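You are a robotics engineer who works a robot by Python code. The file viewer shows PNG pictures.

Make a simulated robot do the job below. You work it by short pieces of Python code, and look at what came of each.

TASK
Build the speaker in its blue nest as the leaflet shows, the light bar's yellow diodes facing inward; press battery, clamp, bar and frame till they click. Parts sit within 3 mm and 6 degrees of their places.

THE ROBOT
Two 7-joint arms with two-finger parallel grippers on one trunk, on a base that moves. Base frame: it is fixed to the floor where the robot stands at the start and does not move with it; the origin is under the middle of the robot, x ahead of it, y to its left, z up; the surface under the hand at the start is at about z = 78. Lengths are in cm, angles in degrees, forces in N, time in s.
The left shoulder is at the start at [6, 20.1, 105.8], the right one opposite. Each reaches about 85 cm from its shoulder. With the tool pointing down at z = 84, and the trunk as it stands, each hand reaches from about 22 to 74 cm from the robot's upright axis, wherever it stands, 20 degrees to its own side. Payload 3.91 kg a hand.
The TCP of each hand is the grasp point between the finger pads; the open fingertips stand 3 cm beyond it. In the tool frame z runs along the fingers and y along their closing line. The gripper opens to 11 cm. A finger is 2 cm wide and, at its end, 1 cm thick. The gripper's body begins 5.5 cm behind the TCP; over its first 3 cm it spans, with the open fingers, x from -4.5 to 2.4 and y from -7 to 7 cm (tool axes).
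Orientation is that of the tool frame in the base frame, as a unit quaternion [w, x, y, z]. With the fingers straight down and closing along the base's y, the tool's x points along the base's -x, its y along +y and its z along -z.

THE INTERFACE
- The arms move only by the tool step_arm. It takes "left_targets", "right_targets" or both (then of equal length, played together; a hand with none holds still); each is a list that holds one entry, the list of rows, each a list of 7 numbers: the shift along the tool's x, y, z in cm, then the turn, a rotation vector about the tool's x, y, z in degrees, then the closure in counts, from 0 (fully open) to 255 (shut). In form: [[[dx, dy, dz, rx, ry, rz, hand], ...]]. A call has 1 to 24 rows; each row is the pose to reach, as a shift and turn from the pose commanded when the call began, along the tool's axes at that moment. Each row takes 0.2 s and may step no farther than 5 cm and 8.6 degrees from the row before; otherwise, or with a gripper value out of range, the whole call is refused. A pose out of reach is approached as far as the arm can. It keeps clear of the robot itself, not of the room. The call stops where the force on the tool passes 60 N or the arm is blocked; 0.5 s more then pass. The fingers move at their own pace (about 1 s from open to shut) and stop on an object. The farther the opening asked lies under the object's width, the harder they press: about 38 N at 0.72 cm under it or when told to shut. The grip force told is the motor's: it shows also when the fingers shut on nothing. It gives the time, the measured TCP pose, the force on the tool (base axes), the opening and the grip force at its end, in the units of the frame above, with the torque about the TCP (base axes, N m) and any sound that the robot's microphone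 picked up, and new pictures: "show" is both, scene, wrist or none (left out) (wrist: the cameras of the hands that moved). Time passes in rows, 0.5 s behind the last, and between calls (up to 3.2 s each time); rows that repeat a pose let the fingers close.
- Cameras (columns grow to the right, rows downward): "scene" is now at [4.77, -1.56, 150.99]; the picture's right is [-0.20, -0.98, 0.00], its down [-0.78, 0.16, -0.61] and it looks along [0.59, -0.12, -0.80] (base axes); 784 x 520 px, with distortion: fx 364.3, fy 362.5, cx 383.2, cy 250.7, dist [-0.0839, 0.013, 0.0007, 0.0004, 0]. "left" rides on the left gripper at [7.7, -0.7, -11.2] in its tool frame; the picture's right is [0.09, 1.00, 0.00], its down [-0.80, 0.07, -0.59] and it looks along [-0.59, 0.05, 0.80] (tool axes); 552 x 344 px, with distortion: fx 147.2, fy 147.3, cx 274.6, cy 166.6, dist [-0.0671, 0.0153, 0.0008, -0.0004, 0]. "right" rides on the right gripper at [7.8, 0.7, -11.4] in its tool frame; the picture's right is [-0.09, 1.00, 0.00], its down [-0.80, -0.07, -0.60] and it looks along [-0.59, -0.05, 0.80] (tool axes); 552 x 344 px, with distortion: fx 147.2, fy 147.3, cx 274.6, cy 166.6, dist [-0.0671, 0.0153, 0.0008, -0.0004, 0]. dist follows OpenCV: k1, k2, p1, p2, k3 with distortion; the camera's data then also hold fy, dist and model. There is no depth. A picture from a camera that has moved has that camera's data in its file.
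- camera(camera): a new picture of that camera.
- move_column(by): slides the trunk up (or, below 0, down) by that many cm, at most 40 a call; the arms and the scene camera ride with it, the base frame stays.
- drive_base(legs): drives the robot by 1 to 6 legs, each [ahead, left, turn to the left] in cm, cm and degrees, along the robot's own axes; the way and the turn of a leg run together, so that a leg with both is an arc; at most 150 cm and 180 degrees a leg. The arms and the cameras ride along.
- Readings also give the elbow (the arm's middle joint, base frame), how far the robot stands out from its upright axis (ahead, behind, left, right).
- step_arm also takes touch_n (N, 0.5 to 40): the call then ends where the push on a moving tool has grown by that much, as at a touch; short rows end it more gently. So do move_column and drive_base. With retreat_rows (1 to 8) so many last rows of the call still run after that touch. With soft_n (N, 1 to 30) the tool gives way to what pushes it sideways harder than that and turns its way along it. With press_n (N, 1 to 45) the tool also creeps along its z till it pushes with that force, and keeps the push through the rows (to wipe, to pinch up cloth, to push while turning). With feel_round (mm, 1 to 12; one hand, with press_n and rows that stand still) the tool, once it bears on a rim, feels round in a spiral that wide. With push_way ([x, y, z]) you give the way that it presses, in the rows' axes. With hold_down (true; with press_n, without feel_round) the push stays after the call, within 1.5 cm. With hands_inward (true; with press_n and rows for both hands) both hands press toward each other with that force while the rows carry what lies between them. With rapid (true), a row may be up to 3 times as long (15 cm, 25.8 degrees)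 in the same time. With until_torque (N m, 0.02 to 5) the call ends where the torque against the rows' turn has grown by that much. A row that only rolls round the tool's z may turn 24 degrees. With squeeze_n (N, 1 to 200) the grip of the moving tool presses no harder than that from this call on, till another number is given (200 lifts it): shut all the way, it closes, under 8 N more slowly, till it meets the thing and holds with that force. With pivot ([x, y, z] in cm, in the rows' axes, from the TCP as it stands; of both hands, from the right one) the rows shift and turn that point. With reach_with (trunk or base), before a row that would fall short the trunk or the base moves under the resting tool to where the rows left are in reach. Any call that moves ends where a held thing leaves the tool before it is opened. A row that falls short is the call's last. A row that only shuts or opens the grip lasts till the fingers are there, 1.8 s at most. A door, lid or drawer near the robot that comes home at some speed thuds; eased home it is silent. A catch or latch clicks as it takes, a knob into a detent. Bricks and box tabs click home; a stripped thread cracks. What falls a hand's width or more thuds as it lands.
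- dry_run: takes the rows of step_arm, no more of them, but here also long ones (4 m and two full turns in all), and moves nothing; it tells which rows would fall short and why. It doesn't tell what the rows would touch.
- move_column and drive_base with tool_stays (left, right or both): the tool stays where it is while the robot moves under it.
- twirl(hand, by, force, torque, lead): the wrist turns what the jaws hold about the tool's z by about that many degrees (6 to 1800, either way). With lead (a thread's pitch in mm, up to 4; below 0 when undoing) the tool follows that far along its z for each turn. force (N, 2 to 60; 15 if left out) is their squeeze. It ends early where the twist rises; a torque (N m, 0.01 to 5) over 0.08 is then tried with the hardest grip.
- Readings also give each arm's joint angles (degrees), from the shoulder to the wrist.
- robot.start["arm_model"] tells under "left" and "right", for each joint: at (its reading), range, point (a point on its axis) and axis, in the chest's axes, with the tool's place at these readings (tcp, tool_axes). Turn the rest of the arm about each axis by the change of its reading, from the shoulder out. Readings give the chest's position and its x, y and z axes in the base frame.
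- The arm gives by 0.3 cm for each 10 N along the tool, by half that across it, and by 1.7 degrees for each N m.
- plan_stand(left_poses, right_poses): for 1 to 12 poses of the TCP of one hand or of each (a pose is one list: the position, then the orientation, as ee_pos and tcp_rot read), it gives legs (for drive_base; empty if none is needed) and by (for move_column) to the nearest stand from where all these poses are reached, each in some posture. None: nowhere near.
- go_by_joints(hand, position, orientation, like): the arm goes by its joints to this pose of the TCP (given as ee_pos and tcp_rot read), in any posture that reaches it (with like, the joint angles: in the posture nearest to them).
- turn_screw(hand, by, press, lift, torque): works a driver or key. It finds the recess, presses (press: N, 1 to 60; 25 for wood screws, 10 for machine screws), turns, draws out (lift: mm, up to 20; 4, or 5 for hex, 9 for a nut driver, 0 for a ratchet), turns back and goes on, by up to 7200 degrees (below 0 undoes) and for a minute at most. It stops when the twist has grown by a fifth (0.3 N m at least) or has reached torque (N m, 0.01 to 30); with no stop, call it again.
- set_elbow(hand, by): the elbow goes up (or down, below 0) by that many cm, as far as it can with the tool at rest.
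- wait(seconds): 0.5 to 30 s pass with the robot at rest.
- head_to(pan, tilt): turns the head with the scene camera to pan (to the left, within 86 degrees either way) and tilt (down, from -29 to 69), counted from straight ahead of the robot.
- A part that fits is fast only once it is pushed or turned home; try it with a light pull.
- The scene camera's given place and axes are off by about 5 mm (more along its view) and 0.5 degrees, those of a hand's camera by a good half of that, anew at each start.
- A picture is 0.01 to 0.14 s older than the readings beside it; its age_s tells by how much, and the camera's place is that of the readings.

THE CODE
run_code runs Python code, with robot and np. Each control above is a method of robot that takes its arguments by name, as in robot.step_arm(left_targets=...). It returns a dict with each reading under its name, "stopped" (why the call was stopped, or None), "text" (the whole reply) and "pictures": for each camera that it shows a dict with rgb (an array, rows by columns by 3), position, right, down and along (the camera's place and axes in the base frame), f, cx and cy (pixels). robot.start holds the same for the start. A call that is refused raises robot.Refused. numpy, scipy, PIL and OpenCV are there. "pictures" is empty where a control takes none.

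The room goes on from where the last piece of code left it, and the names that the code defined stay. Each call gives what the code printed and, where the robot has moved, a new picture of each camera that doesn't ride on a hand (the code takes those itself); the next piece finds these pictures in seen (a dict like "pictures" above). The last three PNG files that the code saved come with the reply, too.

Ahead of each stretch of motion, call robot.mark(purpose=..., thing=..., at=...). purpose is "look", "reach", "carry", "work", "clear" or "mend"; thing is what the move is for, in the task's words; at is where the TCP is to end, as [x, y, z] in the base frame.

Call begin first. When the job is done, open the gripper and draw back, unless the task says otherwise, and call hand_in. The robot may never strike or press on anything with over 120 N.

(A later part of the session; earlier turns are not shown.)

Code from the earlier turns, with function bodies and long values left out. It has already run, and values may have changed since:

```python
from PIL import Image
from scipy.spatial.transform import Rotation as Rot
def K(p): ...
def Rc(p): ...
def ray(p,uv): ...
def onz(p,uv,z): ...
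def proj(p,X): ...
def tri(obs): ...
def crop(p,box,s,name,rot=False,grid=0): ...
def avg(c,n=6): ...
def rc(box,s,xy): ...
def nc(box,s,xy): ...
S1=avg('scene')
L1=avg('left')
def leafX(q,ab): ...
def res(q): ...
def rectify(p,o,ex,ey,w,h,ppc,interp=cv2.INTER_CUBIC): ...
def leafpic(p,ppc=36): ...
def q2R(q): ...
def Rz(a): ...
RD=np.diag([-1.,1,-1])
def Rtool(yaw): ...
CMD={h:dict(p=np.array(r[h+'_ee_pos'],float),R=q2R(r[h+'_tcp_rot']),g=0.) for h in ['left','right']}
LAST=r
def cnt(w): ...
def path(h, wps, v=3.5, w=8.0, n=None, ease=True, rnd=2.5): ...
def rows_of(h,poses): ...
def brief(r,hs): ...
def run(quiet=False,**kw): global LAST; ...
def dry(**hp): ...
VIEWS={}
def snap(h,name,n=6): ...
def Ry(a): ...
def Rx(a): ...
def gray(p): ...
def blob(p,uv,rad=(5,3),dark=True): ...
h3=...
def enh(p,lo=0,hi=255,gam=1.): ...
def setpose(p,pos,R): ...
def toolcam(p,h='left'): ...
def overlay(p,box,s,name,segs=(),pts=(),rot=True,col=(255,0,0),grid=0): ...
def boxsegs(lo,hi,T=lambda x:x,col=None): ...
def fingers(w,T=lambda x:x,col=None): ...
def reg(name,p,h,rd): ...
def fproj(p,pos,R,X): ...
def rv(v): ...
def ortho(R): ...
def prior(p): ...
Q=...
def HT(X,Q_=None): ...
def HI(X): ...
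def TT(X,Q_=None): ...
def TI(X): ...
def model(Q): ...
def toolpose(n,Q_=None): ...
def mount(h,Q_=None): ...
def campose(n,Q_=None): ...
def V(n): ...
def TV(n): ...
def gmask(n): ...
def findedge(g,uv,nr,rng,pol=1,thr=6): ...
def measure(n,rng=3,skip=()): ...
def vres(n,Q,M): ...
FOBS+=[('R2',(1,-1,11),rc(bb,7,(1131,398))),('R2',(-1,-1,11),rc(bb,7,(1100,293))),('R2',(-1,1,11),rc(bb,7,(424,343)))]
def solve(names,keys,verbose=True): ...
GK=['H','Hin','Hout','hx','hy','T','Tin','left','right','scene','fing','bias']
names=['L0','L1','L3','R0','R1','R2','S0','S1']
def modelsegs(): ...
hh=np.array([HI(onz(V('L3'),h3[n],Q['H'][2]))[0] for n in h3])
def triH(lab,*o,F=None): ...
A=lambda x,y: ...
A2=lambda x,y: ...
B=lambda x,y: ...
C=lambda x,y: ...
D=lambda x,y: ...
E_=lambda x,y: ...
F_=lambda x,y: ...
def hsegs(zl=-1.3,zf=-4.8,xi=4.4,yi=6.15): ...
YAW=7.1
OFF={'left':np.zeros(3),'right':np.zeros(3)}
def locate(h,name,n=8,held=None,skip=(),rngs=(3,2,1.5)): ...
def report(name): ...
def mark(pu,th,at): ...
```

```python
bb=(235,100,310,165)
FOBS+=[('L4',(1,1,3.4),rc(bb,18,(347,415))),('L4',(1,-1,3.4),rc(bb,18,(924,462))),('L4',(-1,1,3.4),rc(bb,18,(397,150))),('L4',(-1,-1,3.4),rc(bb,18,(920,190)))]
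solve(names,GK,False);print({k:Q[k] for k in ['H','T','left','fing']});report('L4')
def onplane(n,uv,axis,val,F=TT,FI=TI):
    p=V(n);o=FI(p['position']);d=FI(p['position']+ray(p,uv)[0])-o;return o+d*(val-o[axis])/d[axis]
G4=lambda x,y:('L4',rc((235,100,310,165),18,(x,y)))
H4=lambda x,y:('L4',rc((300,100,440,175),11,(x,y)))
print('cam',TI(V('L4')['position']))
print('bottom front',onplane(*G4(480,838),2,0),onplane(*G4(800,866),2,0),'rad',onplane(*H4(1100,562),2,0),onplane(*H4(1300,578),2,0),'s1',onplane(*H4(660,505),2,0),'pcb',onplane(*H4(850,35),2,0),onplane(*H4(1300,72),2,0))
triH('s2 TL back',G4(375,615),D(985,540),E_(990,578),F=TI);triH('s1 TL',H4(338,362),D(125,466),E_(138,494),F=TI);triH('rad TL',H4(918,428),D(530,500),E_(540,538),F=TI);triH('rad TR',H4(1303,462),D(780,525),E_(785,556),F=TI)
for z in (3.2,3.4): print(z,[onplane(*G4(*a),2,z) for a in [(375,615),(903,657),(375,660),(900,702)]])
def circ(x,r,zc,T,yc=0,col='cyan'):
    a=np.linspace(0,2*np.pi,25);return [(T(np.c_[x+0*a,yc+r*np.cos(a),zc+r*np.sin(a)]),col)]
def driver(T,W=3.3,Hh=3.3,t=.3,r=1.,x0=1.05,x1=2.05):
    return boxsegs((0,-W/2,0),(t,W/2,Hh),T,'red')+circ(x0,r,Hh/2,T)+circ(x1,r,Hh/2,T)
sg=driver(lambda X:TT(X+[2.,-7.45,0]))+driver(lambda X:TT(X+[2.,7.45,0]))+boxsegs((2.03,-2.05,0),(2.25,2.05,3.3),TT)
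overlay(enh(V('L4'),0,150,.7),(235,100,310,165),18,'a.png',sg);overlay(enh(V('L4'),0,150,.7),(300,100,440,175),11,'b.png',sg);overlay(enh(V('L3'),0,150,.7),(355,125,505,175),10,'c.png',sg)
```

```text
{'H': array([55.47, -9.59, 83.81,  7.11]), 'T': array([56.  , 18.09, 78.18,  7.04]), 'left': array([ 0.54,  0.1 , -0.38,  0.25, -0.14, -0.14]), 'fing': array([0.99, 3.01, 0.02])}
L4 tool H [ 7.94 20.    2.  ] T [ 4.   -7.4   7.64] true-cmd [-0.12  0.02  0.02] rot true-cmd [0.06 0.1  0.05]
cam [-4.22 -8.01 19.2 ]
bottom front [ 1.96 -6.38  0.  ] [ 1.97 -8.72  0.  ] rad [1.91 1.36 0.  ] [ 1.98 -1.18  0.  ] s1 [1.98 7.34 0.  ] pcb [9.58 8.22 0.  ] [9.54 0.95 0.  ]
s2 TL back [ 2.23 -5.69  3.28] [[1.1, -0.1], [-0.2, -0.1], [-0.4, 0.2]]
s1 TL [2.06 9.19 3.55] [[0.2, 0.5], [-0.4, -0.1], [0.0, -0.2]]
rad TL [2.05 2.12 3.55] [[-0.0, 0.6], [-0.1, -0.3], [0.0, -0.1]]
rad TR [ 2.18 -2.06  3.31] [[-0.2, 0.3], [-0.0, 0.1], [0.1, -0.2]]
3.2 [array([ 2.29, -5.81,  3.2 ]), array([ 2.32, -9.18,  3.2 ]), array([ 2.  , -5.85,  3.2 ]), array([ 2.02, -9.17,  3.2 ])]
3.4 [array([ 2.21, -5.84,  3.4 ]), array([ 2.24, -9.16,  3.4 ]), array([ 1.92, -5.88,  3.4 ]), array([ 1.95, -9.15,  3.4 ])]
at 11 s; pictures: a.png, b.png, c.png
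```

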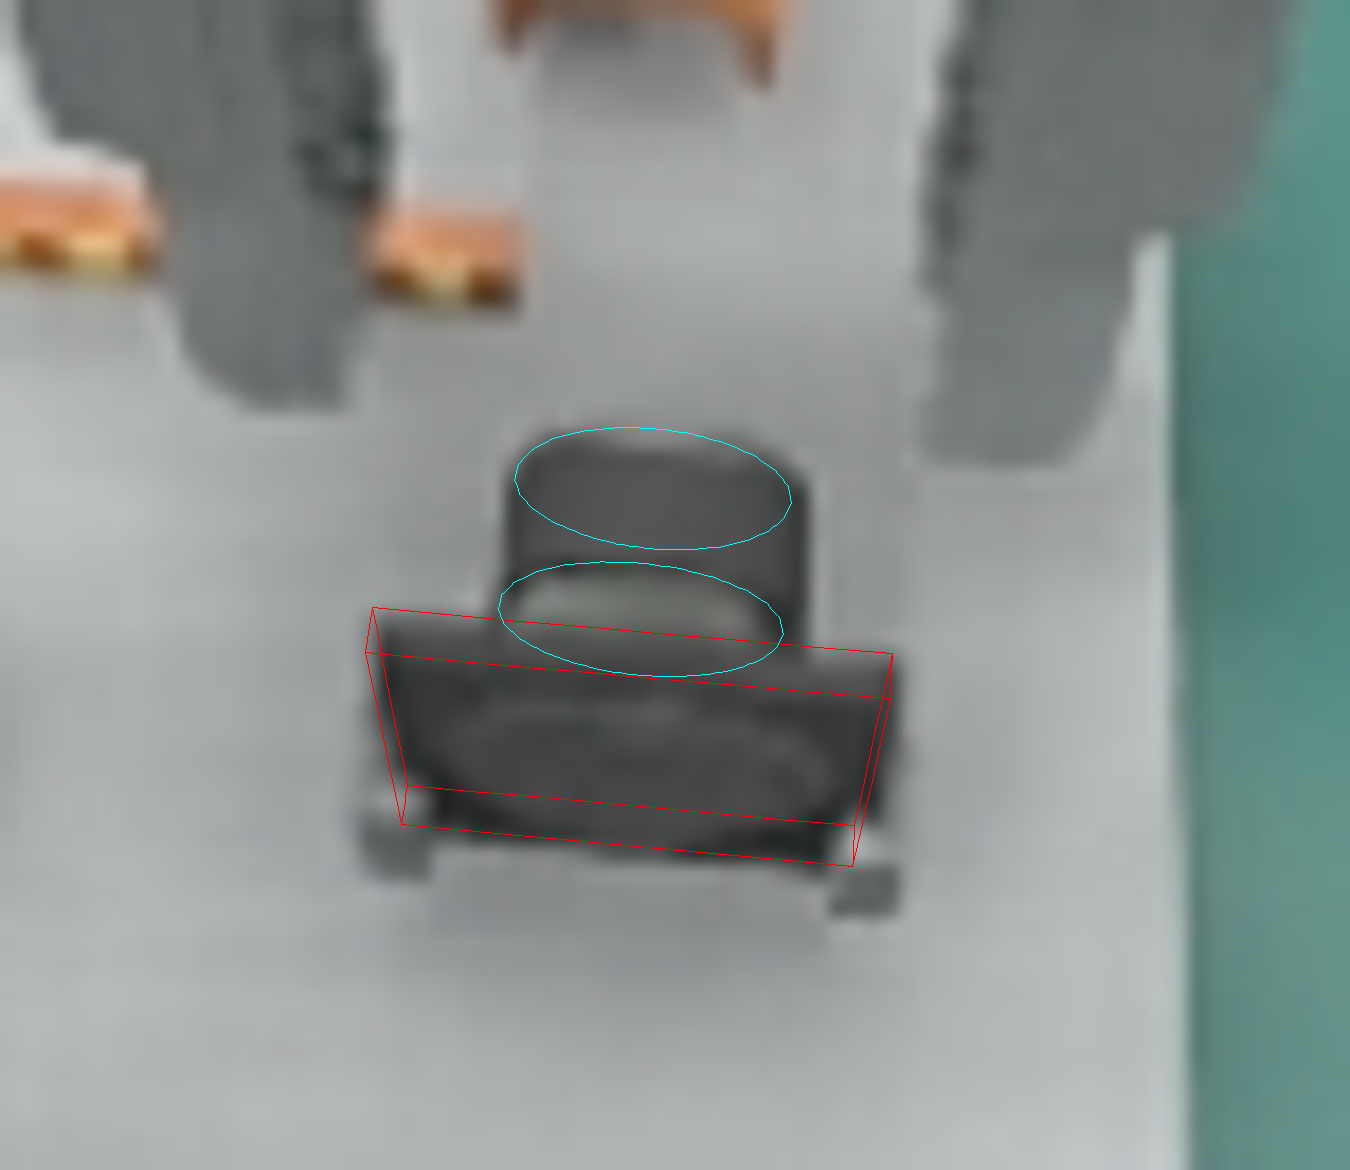

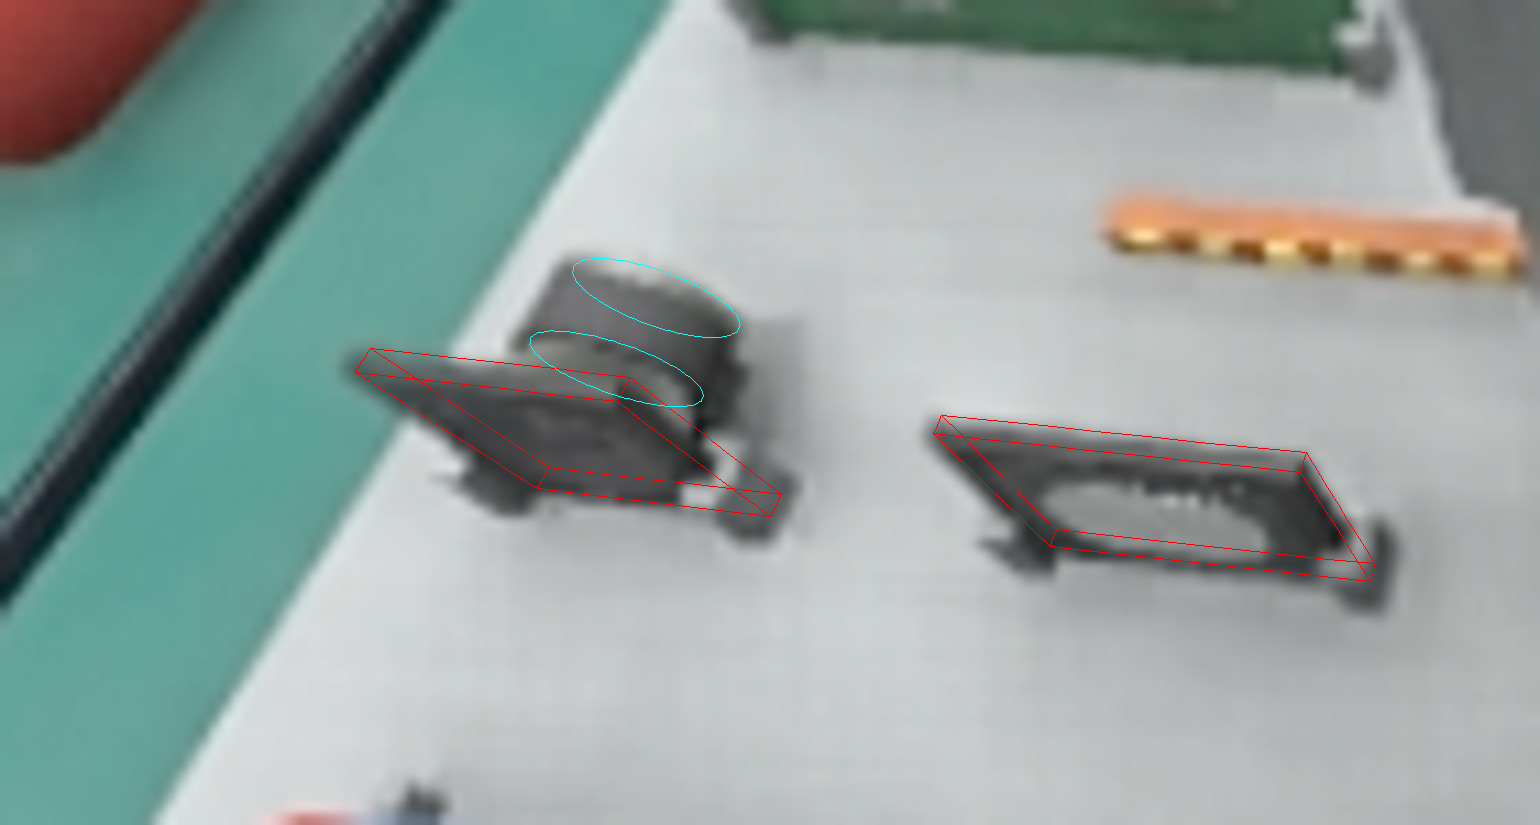

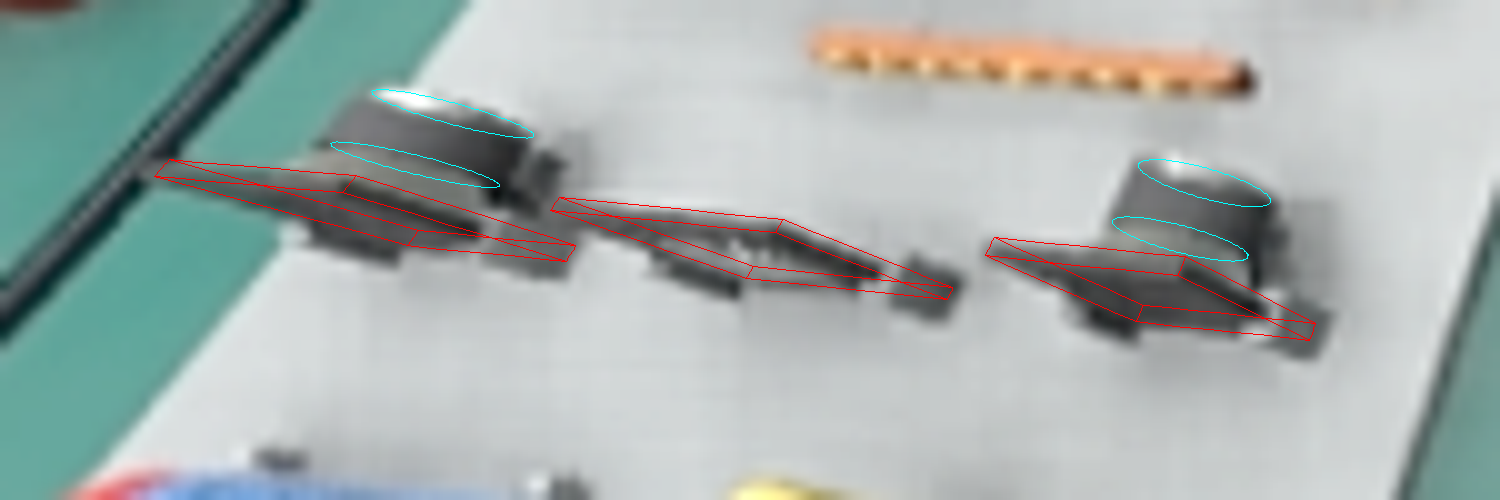

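```python
def Rlean(phi,yaw=0): return Rz(YAW)@Rx(phi)@Rz(yaw)@RD
def setoff(name):
    p=VIEWS[name];t,R=toolpose(name);OFF[p['hand']]=t-p['cmd']['p']
def W(h,p): return np.array(p,float)-OFF[h]
def hold(h,w=None,n=1): c=CMD[h];return [(c['p'].copy(),c['R'].copy(),c['g'] if w is None else cnt(w))]*n
def thengrip(poses,w,n=1): return poses+[(poses[-1][0],poses[-1][1],cnt(w))]*n
_old=brief
def brief(r,hs):
    for h in hs:
        R=q2R(r[h+'_tcp_rot']);e=np.degrees(Rot.from_matrix(R@CMD[h]['R'].T).as_rotvec())
        print(f"t={r['time']} {h} H",HI(r[h+'_ee_pos']),'read-cmd',np.array(r[h+'_ee_pos'])-CMD[h]['p'],'rot',e,'F(H)',np.array(r[h+'_wrist_force'])@Rz(YAW),'T',r[h+'_wrist_torque'],'open',r[h+'_opening'],'grip',r[h+'_grasp_force'])
    known=('time','left_','right_','trunk','robot x','stands','chest','head pan','left joints allow','right joints allow')
    ex=[l for l in r['text'].split('\n') if not l.startswith(known) or 'mean' in l]
    if ex or r['stopped']: print('  !!',r['stopped'],ex)
setoff('L4')
Rg=Rlean(-20);ax=TT((4.05,-7.52,1.7));g=ax-2.7*Rg[:,2]
mark('reach','first speaker driver',g)
ps=path('left',[(W('left',g-1.6*Rg[:,2]),Rg,None),(W('left',g),None,None)],v=1.0,w=7,rnd=.6)
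r=run(left=thengrip(ps+[ps[-1]],0),squeeze_n=30)
locate('left','L5',10,held=((-1,-2.5,0),(2.5,2.5,5.5)))
def driver(T,W=3.4,Hh=3.4,t=.3,r=1.1,x0=1.0,x1=1.9):
    return boxsegs((0,-W/2,0),(t,W/2,Hh),T,'red')+circ(x0,r,Hh/2,T)+circ(x1,r,Hh/2,T)
def TW(n): t,R=toolpose(n);return lambda X:np.asarray(X,float)@R.T+t
sg=driver(lambda X:TT(X+[1.97,-7.52,0]))
overlay(enh(V('L5'),0,150,.7),(235,95,315,175),14,'a.png',sg+fingers(r['left_opening'],TW('L5'),'yellow'));crop(enh(V('L5'),0,150,.7),(235,95,315,175),14,'b.png',rot=True)
```

```text
t=13.4 left H [ 8.1  20.75 -1.25] read-cmd [-0.01 -0.02  0.16] rot [-0.07 -0.05 -0.11] F(H) [-0.72 -3.34  2.  ] T [-0.09, -0.01, 0.02] open 2.1 grip 27.6
  !! None ['left_mean force: [0.33, -1.03, 1.03]', 'right_mean force: [0.11, -0.14, -0.01]']
L5 [-0.05  0.09 -0.06  0.13 -0.02  0.03] sd [0.03 0.01 0.01 0.02 0.08 0.07] n=144 med=0.21
L5 tool H [ 8.   20.9  -1.32] T [ 4.06 -6.5   4.31] true-cmd [-0.13  0.12  0.1 ] rot true-cmd [-0.03 -0.05 -0.02]
at 13 s; pictures: scene, a.png, b.png
```

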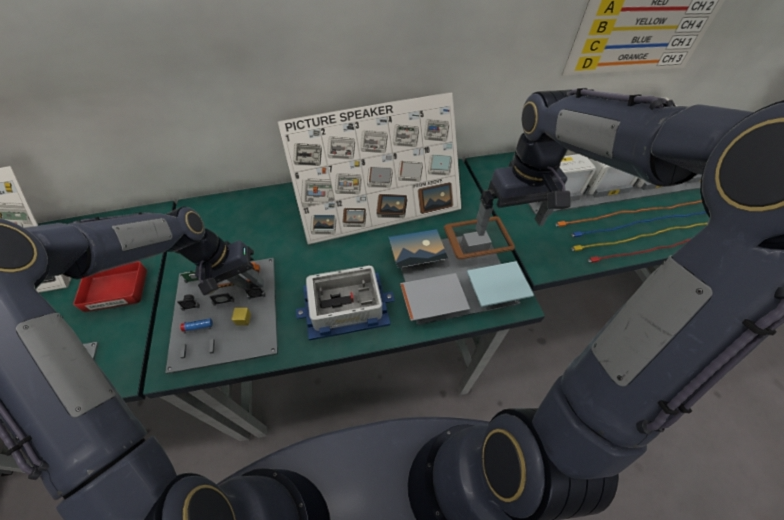

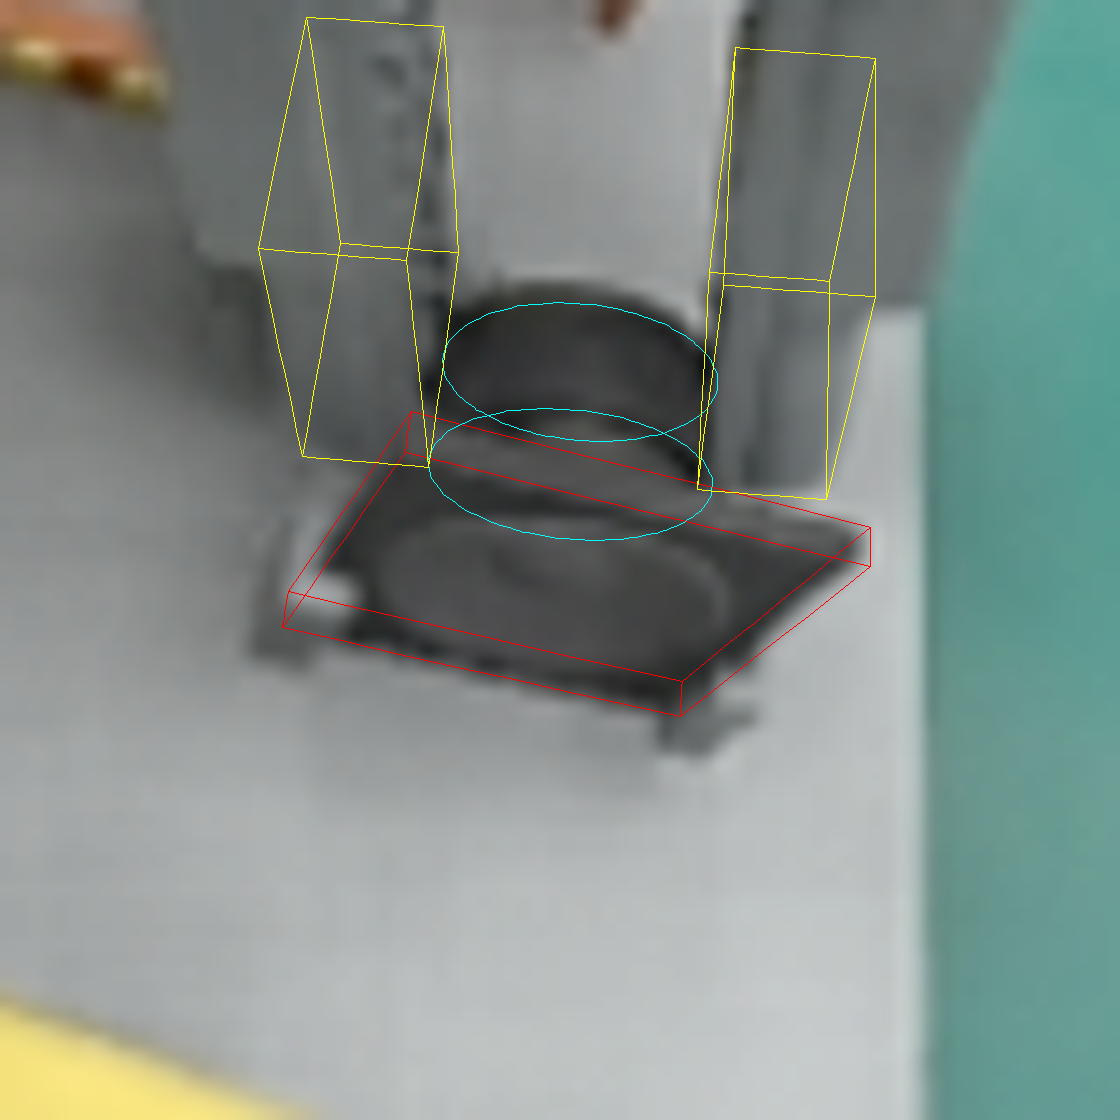

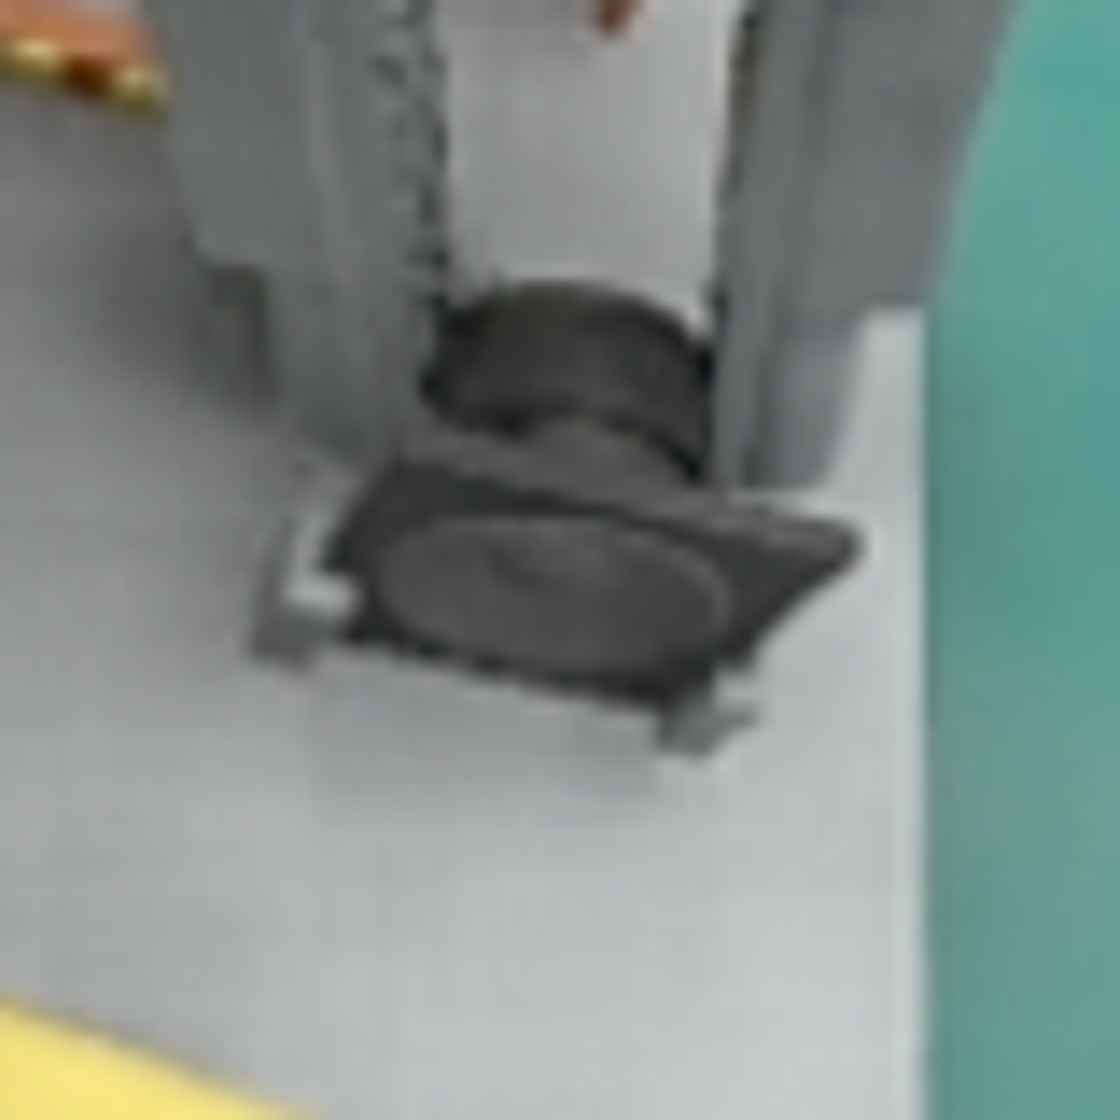

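```python
def inhand(name,o,Ro):
    t,R=toolpose(name);return R.T@(o-t),R.T@Ro
def tool_for(ih,o,Ro=None):
    Ro=Rz(Q['H'][3]) if Ro is None else Ro
    R=Ro@ih[1].T;return np.array(o)-R@ih[0],R
IH=inhand('L5',TT((1.97,-7.45,0)),Rz(Q['T'][3]));print(IH[0])
UP=np.array([0,0,1.])
t1,R1_=tool_for(IH,HT((-4.1,-4.3,-.2)))
mark('carry','first speaker driver',t1-3.1*UP)
c=CMD['left']['p']
ps=path('left',[(c+1.2*UP,None,None)],n=2,ease=False)
def chain(h,*parts):
    save=CMD[h];out=[]
    for wps,kw in parts:
        ps=path(h,wps,**kw);out+=ps;CMD[h]=dict(p=ps[-1][0],R=ps[-1][1],g=ps[-1][2])
    CMD[h]=save;return out
ps=chain('left',([(c+1.4*UP,None,None)],dict(n=2)),([(c+7.3*UP,None,None),(W('left',t1+2.2*UP),R1_,None),(W('left',t1),None,None)],dict(v=3.3,rnd=2)))
r=run(left=ps)
locate('left','L6',10,held=((-1,-2.5,0),(2.3,2.5,5.3)))
def HW(n,ih): t,R=toolpose(n);return lambda X:(np.asarray(X,float)@ih[1].T+ih[0])@R.T+t
print('driver in H',HI(HW('L6',IH)((0,0,0))))
overlay(enh(V('L6'),0,150,.7),(235,95,315,175),14,'a.png',driver(HW('L6',IH),W=3.3));overlay(enh(V('L6'),0,220,.8),(200,70,440,200),6,'b.png',modelsegs());crop(enh(V('L6'),0,150,.7),(235,95,315,175),14,'c.png',rot=True)
```

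```text
[2.09 0.58 4.38]
t=16.7 left H [-2.01 -3.25  4.15] read-cmd [-0.12  0.11  0.05] rot [ 0.07  0.03 -0.03] F(H) [-0.38  0.15  0.  ] T [0.02, 0.01, -0.03] open 2.1 grip 27.9
L6 [-0.08 -0.03 -0.06  0.08  0.01  0.07] sd [0.02 0.02 0.04 0.08 0.09 0.06] n=95 med=0.26
L6 tool H [-2.14 -3.21  4.1 ] T [ -6.05 -30.62   9.74] true-cmd [-0.26  0.15  0.01] rot true-cmd [ 0.16 -0.01 -0.  ]
driver in H [-4.22 -4.14 -0.21]
at 17 s; pictures: scene, a.png, b.png, c.png
```

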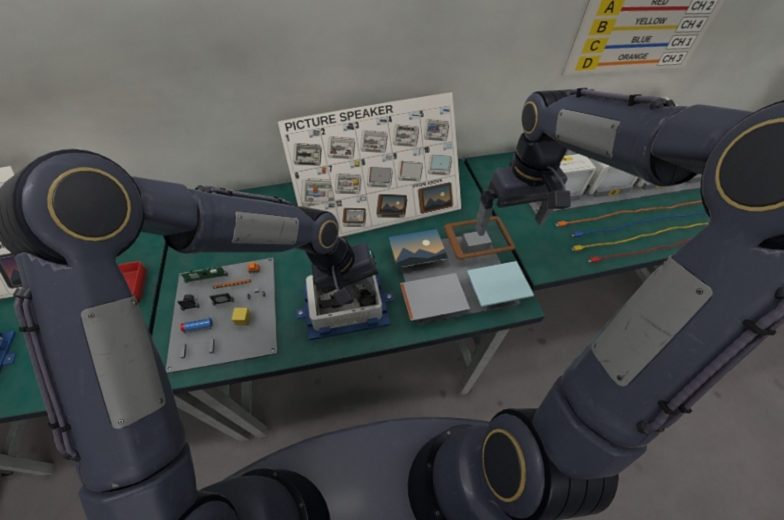

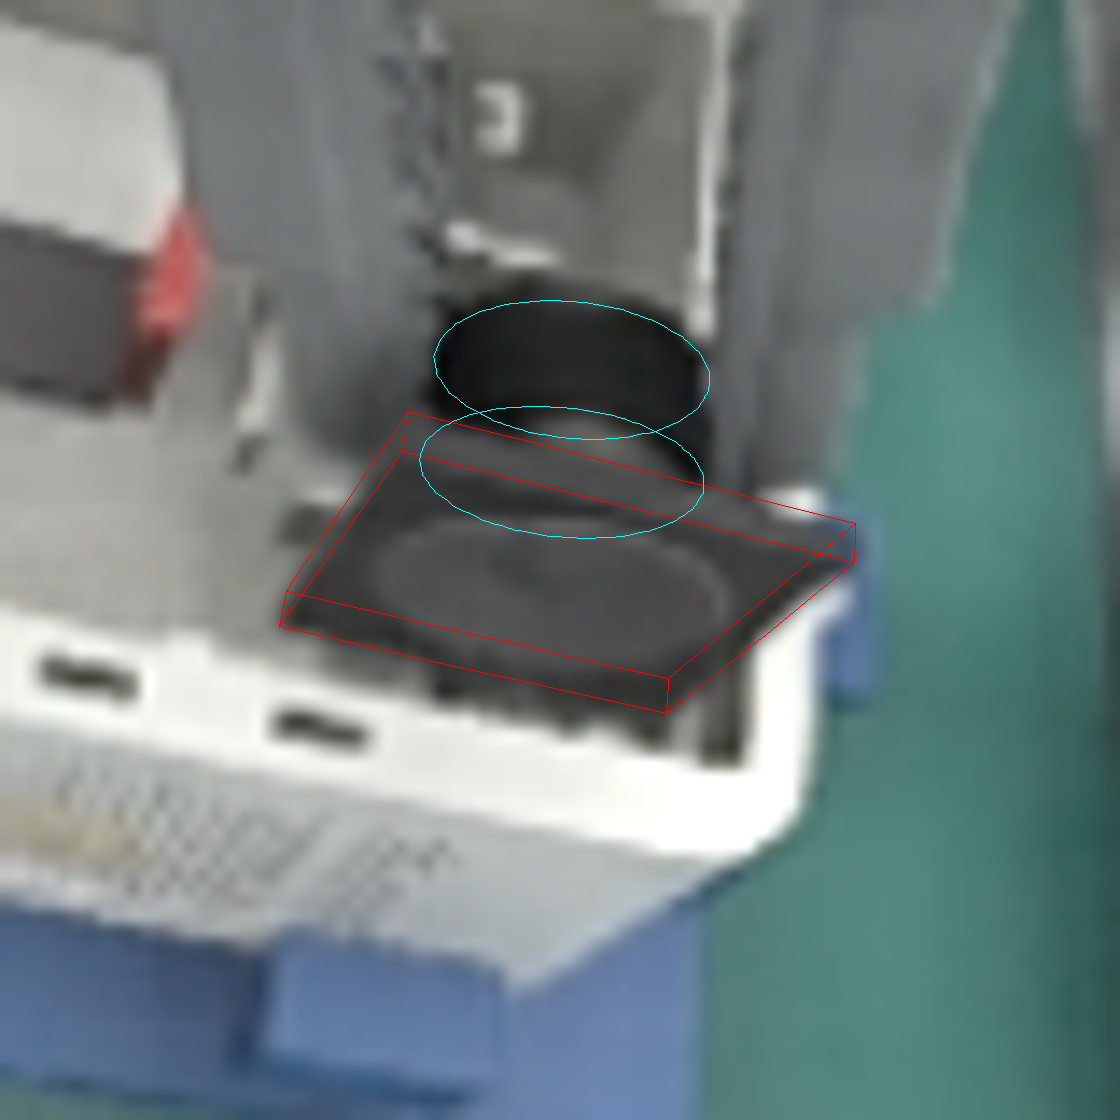

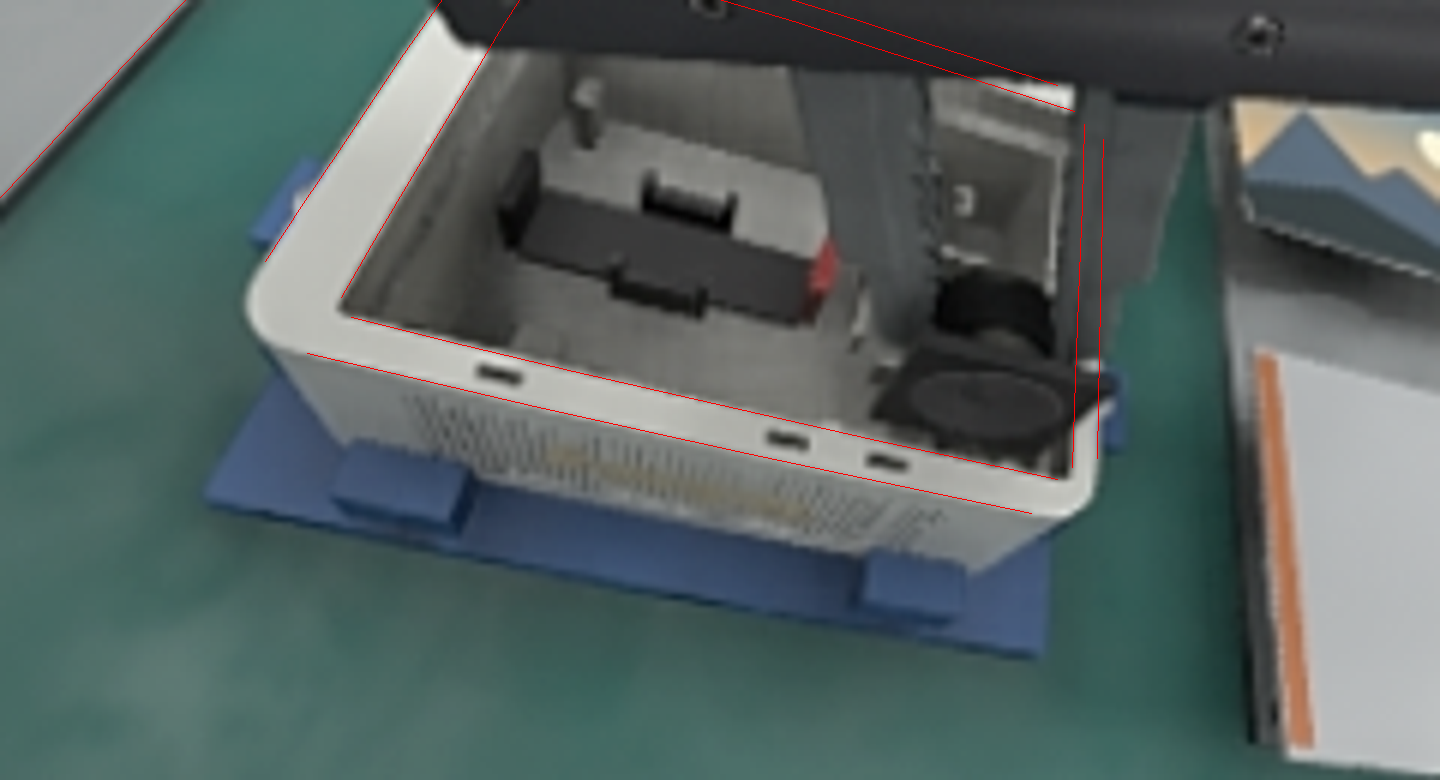

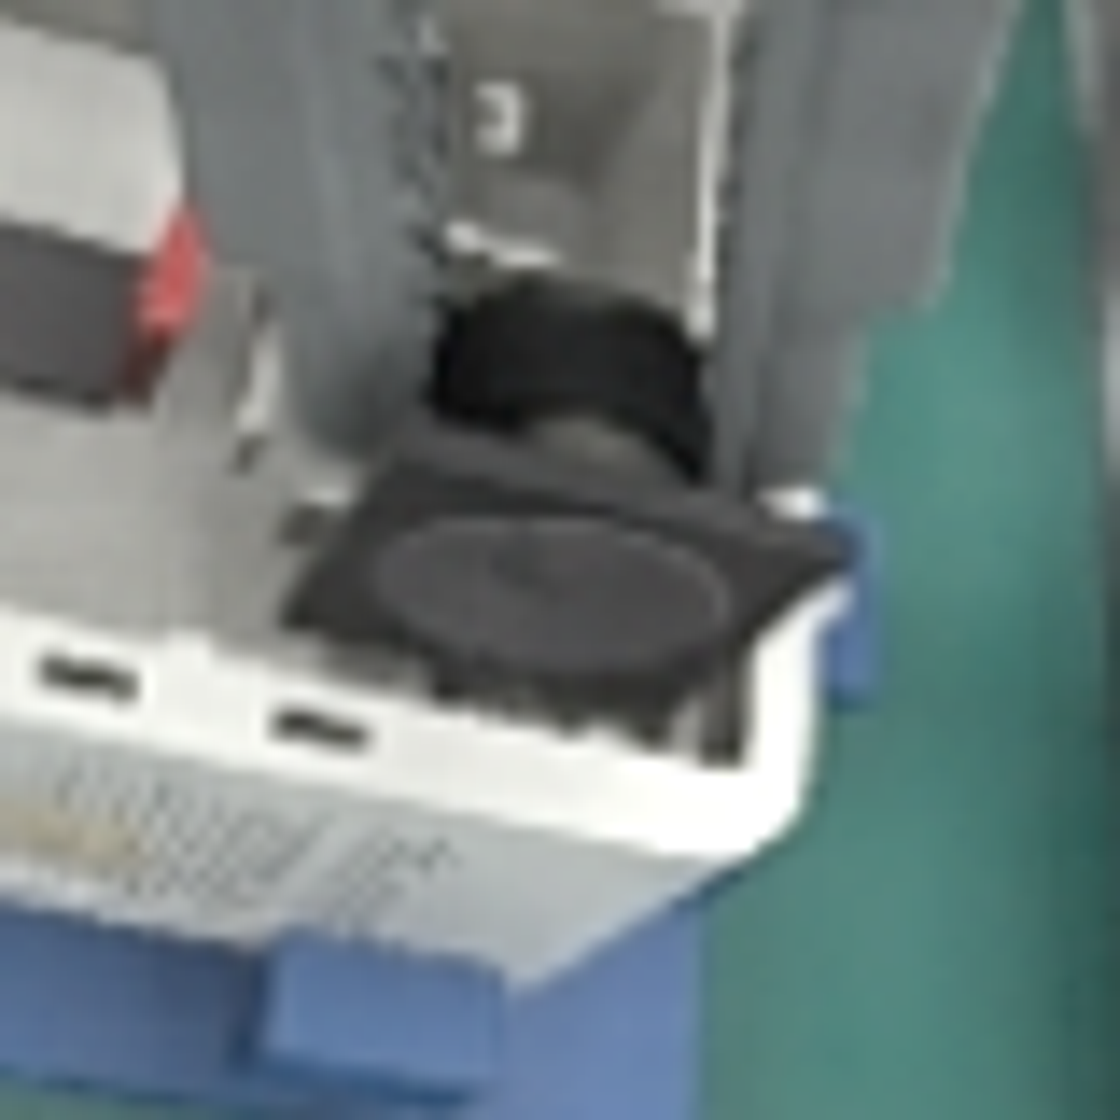

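```python
solve(names,GK,False);print({k:Q[k] for k in ['H','T','left','fing']})
IH=inhand('L5',TT((1.97,-7.45,0)),Rz(Q['T'][3]));print(IH[0],onplane(*G4(640,852),2,0))
triH('T2 top far edge',A(950,285),('L6',rc((235,95,315,175),14,(188,630))))
report('L6');setoff('L6');print('driver in H',HI(HW('L6',IH)((0,0,0))))
def at(h,o,ih=None,n=None):
    # command that brings the held part's origin to o (H frame), by a pure shift from the last picture
    n=n or [k for k in names if VIEWS[k]['hand']==h][-1]
    return VIEWS[n]['cmd']['p']+HT(o)-HW(n,ih or IH)((0,0,0))
def line(h,pts,g=None): c=CMD[h];return [(np.array(p),c['R'].copy(),c['g'] if g is None else cnt(g)) for p in pts]
ps=line('left',[at('left',o) for o in [(-4.22,-4.25,-.65),(-4.22,-4.29,-1.1),(-4.27,-4.29,-1.5),(-4.38,-4.29,-1.8),(-4.4,-4.29,-2.05),(-4.4,-4.29,-2.25),(-4.4,-4.29,-2.45),(-4.39,-4.29,-2.65),(-4.38,-4.29,-2.85),(-4.37,-4.29,-3.05),(-4.36,-4.29,-3.25)]])
r=run(left=ps,touch_n=4)
locate('left','L7',8,held=((-1,-2.5,0),(2.3,2.5,5.3)))
print('driver in H',HI(HW('L7',IH)((0,0,0))))
overlay(enh(V('L7'),0,200,.7),(235,95,315,175),14,'a.png',driver(HW('L7',IH),W=3.3))
```

```text
{'H': array([55.48, -9.6 , 83.87,  7.08]), 'T': array([56.02, 18.06, 78.23,  7.03]), 'left': array([ 0.56,  0.09, -0.4 ,  0.22, -0.18, -0.14]), 'fing': array([0.99, 3.  , 0.03])}
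[2.09 0.58 4.36] [ 1.96 -7.55  0.  ]
T2 top far edge [-3.68 -2.17 -2.03] [[1.3, 0.1], [-1.2, -0.2]]
L6 tool H [-2.12 -3.21  4.07] T [ -6.04 -30.59   9.71] true-cmd [-0.23  0.14  0.03] rot true-cmd [ 0.12 -0.   -0.02]
driver in H [-4.2  -4.14 -0.23]
t=19.4 left H [-2.11 -3.35  1.49] read-cmd [-0.07  0.17  0.47] rot [ 0.07  0.03 -0.03] F(H) [ 0.14 -0.52  0.  ] T [-0.03, 0.02, 0.02] open 2.1 grip 27.4
  !! stopped in row 11 (left hand): the force on the tool changed by as much as was asked; the commanded pose now lies on the row's line, as far along as the tool got ["stopped in row 11 (left hand): the force on the tool changed by as much as was asked; the commanded pose now lies on the row's line, as far along as the tool got"]
L7 [-0.06  0.03 -0.01 -0.04 -0.03 -0.04] sd [0.02 0.02 0.04 0.07 0.09 0.08] n=73 med=0.21
L7 tool H [-2.19 -3.35  1.49] T [ -6.1  -30.74   7.13] true-cmd [-0.08 -0.01 -0.  ] rot true-cmd [ 0.02 -0.01 -0.03]
driver in H [-4.27 -4.29 -2.81]
at 19 s; pictures: scene, a.png
```

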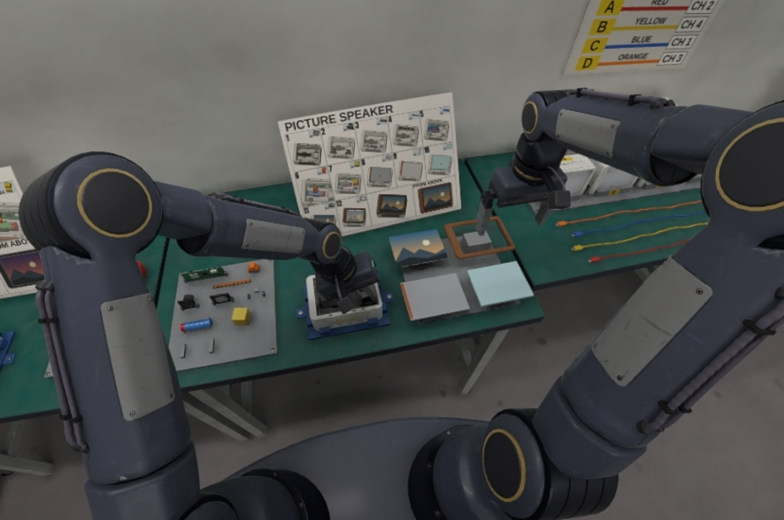

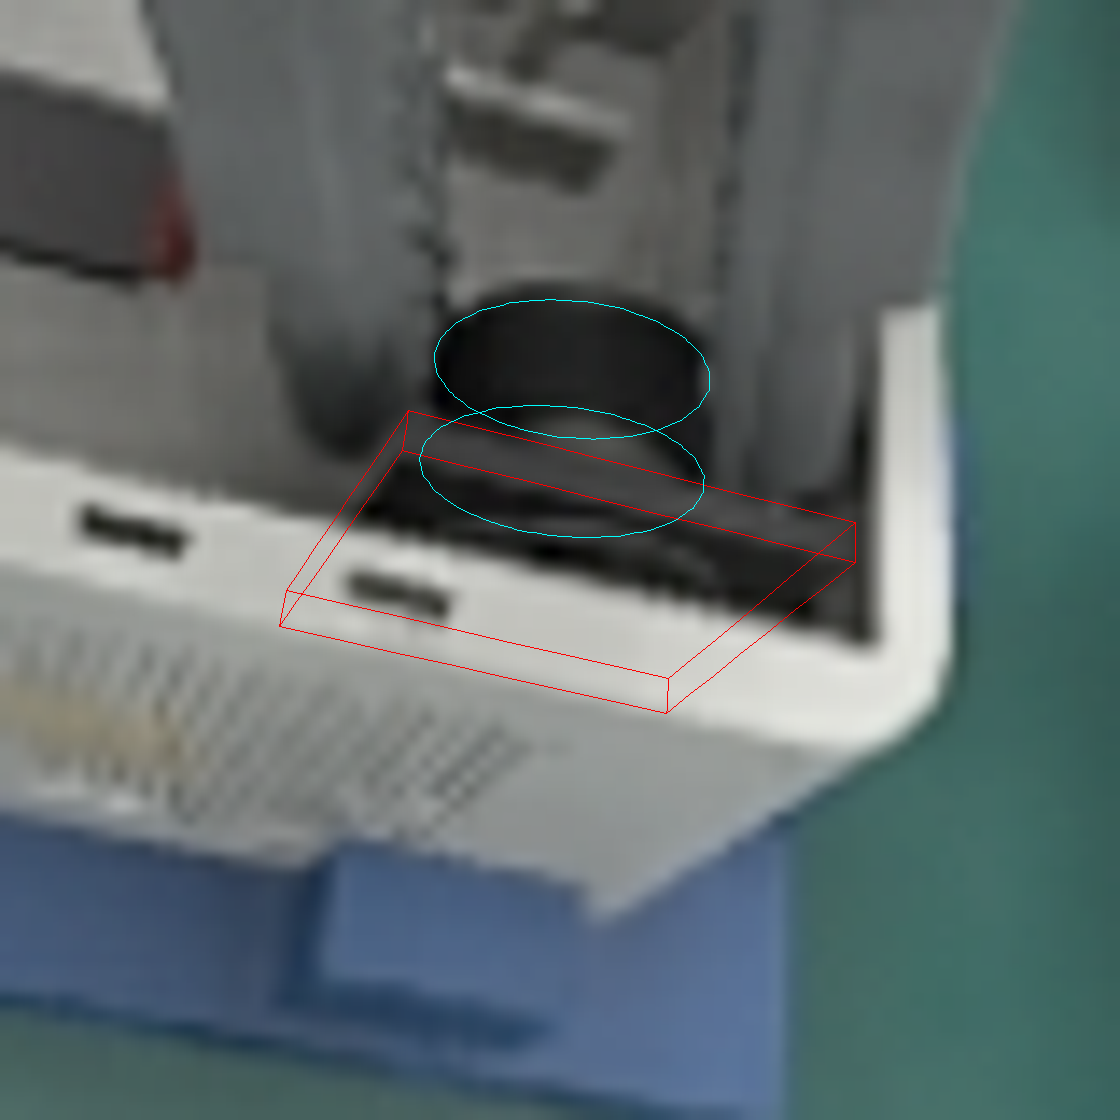

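```python
def ribs(z):
    s=[]
    for y in (2.36,-2.36): s+=boxsegs((-3.95,y-.45,-4.8),(-3.7,y+.45,z),HT,'red')
    for y in (1,-1): s+=boxsegs((-3.95,y*5.7,-4.8),(-3.7,y*6.2,z),HT,'red')
    return s
def around(n,X,hw,hh):
    u,v=proj(V(n),X)[0].round().astype(int);return (u-hw,v-hh,u+hw,v+hh)
ims=[]
for n in ['L1','L0','R2','R0']:
    bx=around(n,HT((-3.8,-1,-2.8)),36,11)
    ims.append([overlay(enh(V(n),20,190),bx,10,None,ribs(z) if z else []) for z in (0,-2.1)])
def sheet(rows,name):
    Wd=max(sum(i.width for i in r) for r in rows);Hh=sum(max(i.height for i in r) for r in rows);o=Image.new('RGB',(Wd,Hh));y=0
    for r in rows:
        x=0
        for i in r: o.paste(i,(x,y));x+=i.width
        y+=max(i.height for i in r)
    o.save(name)
sheet(ims,'a.png')
overlay(enh(V('L3'),20,160),(198,22,345,80),10,'b.png',ribs(-2.1)+driver(lambda X:HT(X+[-4.27,-4.29,-2.1]),W=3.3,Hh=0)[:1])
print(LAST['text'])
```

```text
time: 19.4
left_ee_pos: [53.8, -13.18, 85.36]
left_tcp_rot: [0.011, -0.061, 0.983, -0.173]
left_wrist_force: [0.2, -0.5, 0.0]
left_wrist_torque: [-0.03, 0.02, 0.02]
left_opening: 2.1
left_grasp_force: 27.4
left_joint angles: [-17.3, 53.2, 9.7, 100.4, -17.2, 27.7, 38.4]
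left_elbow: [39.1, 9.98, 127.81]
right_ee_pos: [57.65, -41.68, 102.04]
right_tcp_rot: [-0.001, -0.062, 0.998, 0.0]
right_wrist_force: [-0.2, 0.3, -0.6]
right_wrist_torque: [0.03, -0.01, -0.04]
right_opening: 10.97
right_grasp_force: 0.0
right_joint angles: [7.8, 16.5, -3.8, 95.7, -20.5, 65.2, -3.2]
right_elbow: [29.32, -43.76, 135.76]
left joints allow a turn about the tool's z of: [250.0, -200.0]
trunk travel left (down, up): [-50.2, 8.8]
robot x, y, heading: [10.31, -13.7, 7.1]
stands out: [49.2, 28.7, 28.9, 41.1]
chest position: [10.13, -13.47, 105.77]
chest axes: [[0.9923, 0.1237, -0.002], [-0.1237, 0.9923, 0.0008], [0.0021, -0.0005, 1.0]]
head pan, tilt: [-11.8, 52.7]
stopped in row 11 (left hand): the force on the tool changed by as much as was asked; the commanded pose now lies on the row's line, as far along as the tool got
at 19 s; pictures: a.png, b.png
```

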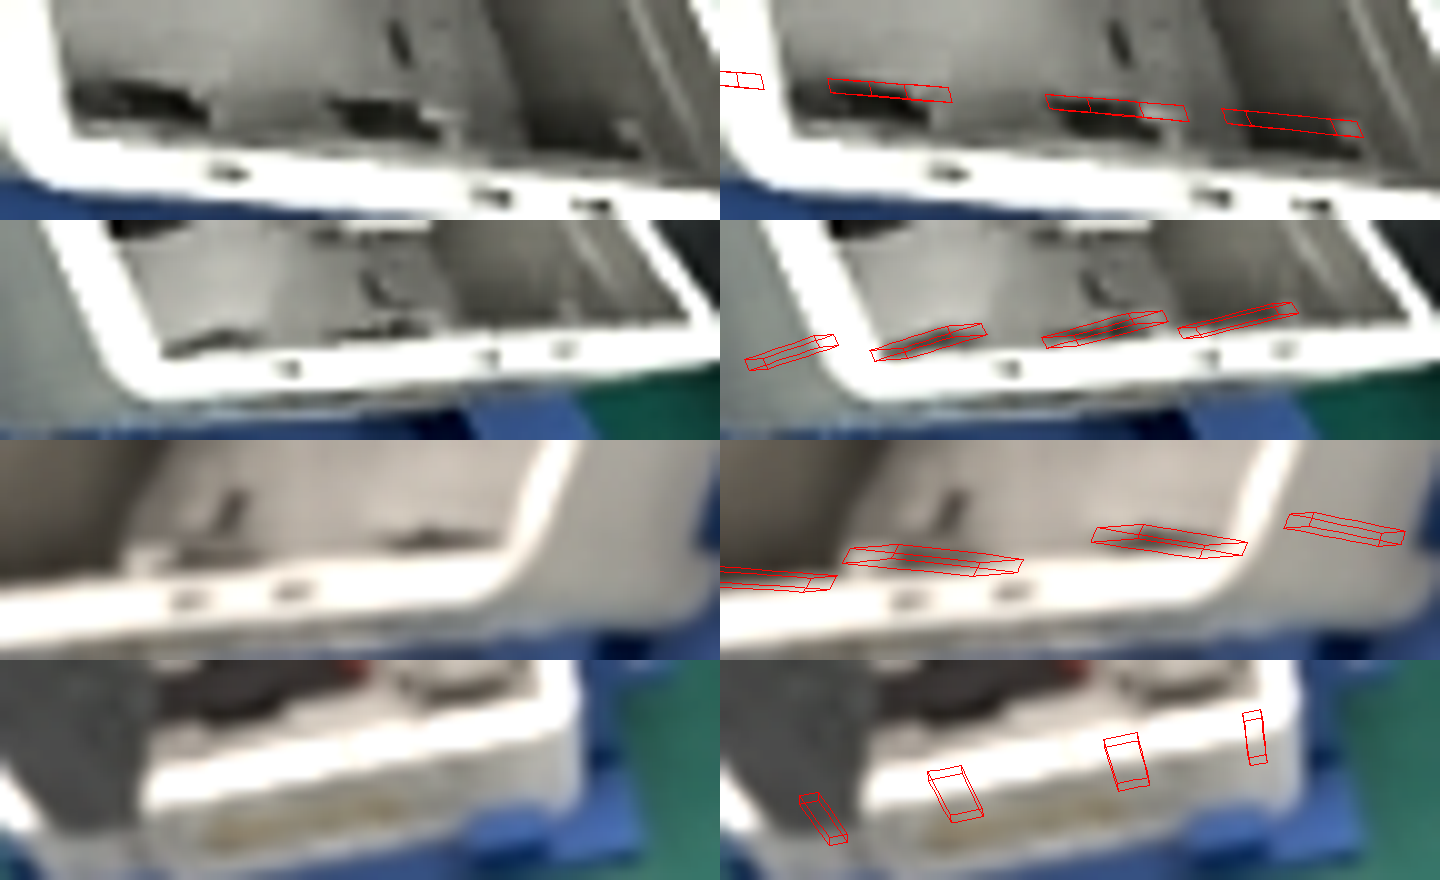

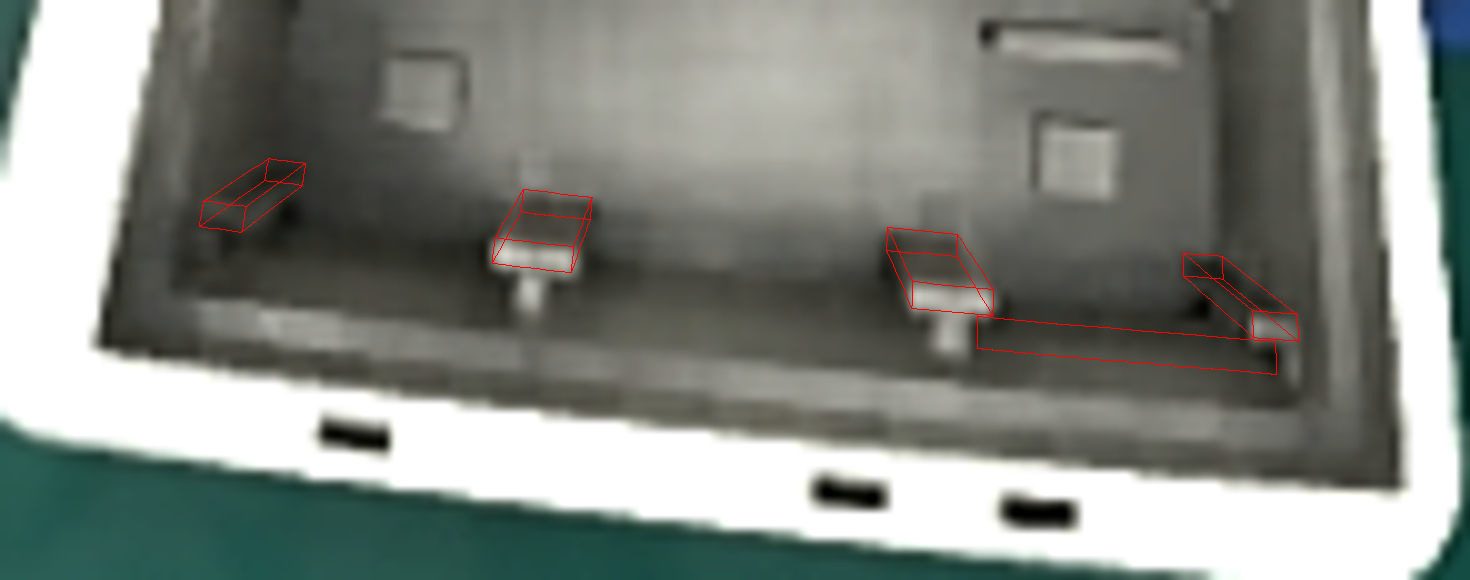

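```python
c=CMD['left']['p']
r=run(left=line('left',[c-k*UP for k in (.12,.24,.36,.48,.48,.48)]),touch_n=6)
locate('left','L8',8,held=((-1,-2.5,0),(2.3,2.5,5.3)))
print('driver in H',HI(HW('L8',IH)((0,0,0))))
overlay(enh(V('L8'),0,200,.7),(235,95,315,175),14,'a.png',driver(HW('L8',IH),W=3.3))
```

```text
t=20.6 left H [-2.14 -3.34  1.48] read-cmd [-0.03  0.    0.47] rot [-0.28 -0.22  0.01] F(H) [-0.06  0.31 -0.6 ] T [0.03, 0.01, -0.02] open 2.1 grip 27.7
  !! stopped in row 3 (left hand): the force on the tool changed by as much as was asked; the commanded pose now lies on the row's line, as far along as the tool got ["stopped in row 3 (left hand): the force on the tool changed by as much as was asked; the commanded pose now lies on the row's line, as far along as the tool got"]
L8 [-0.09  0.08  0.05 -0.05 -0.   -0.02] sd [0.02 0.02 0.04 0.07 0.09 0.08] n=72 med=0.22
L8 tool H [-2.21 -3.33  1.47] T [ -6.12 -30.72   7.12] true-cmd [-0.07  0.   -0.01] rot true-cmd [-0.25 -0.17 -0.05]
driver in H [-4.28 -4.3  -2.82]
at 21 s; pictures: scene, a.png
```

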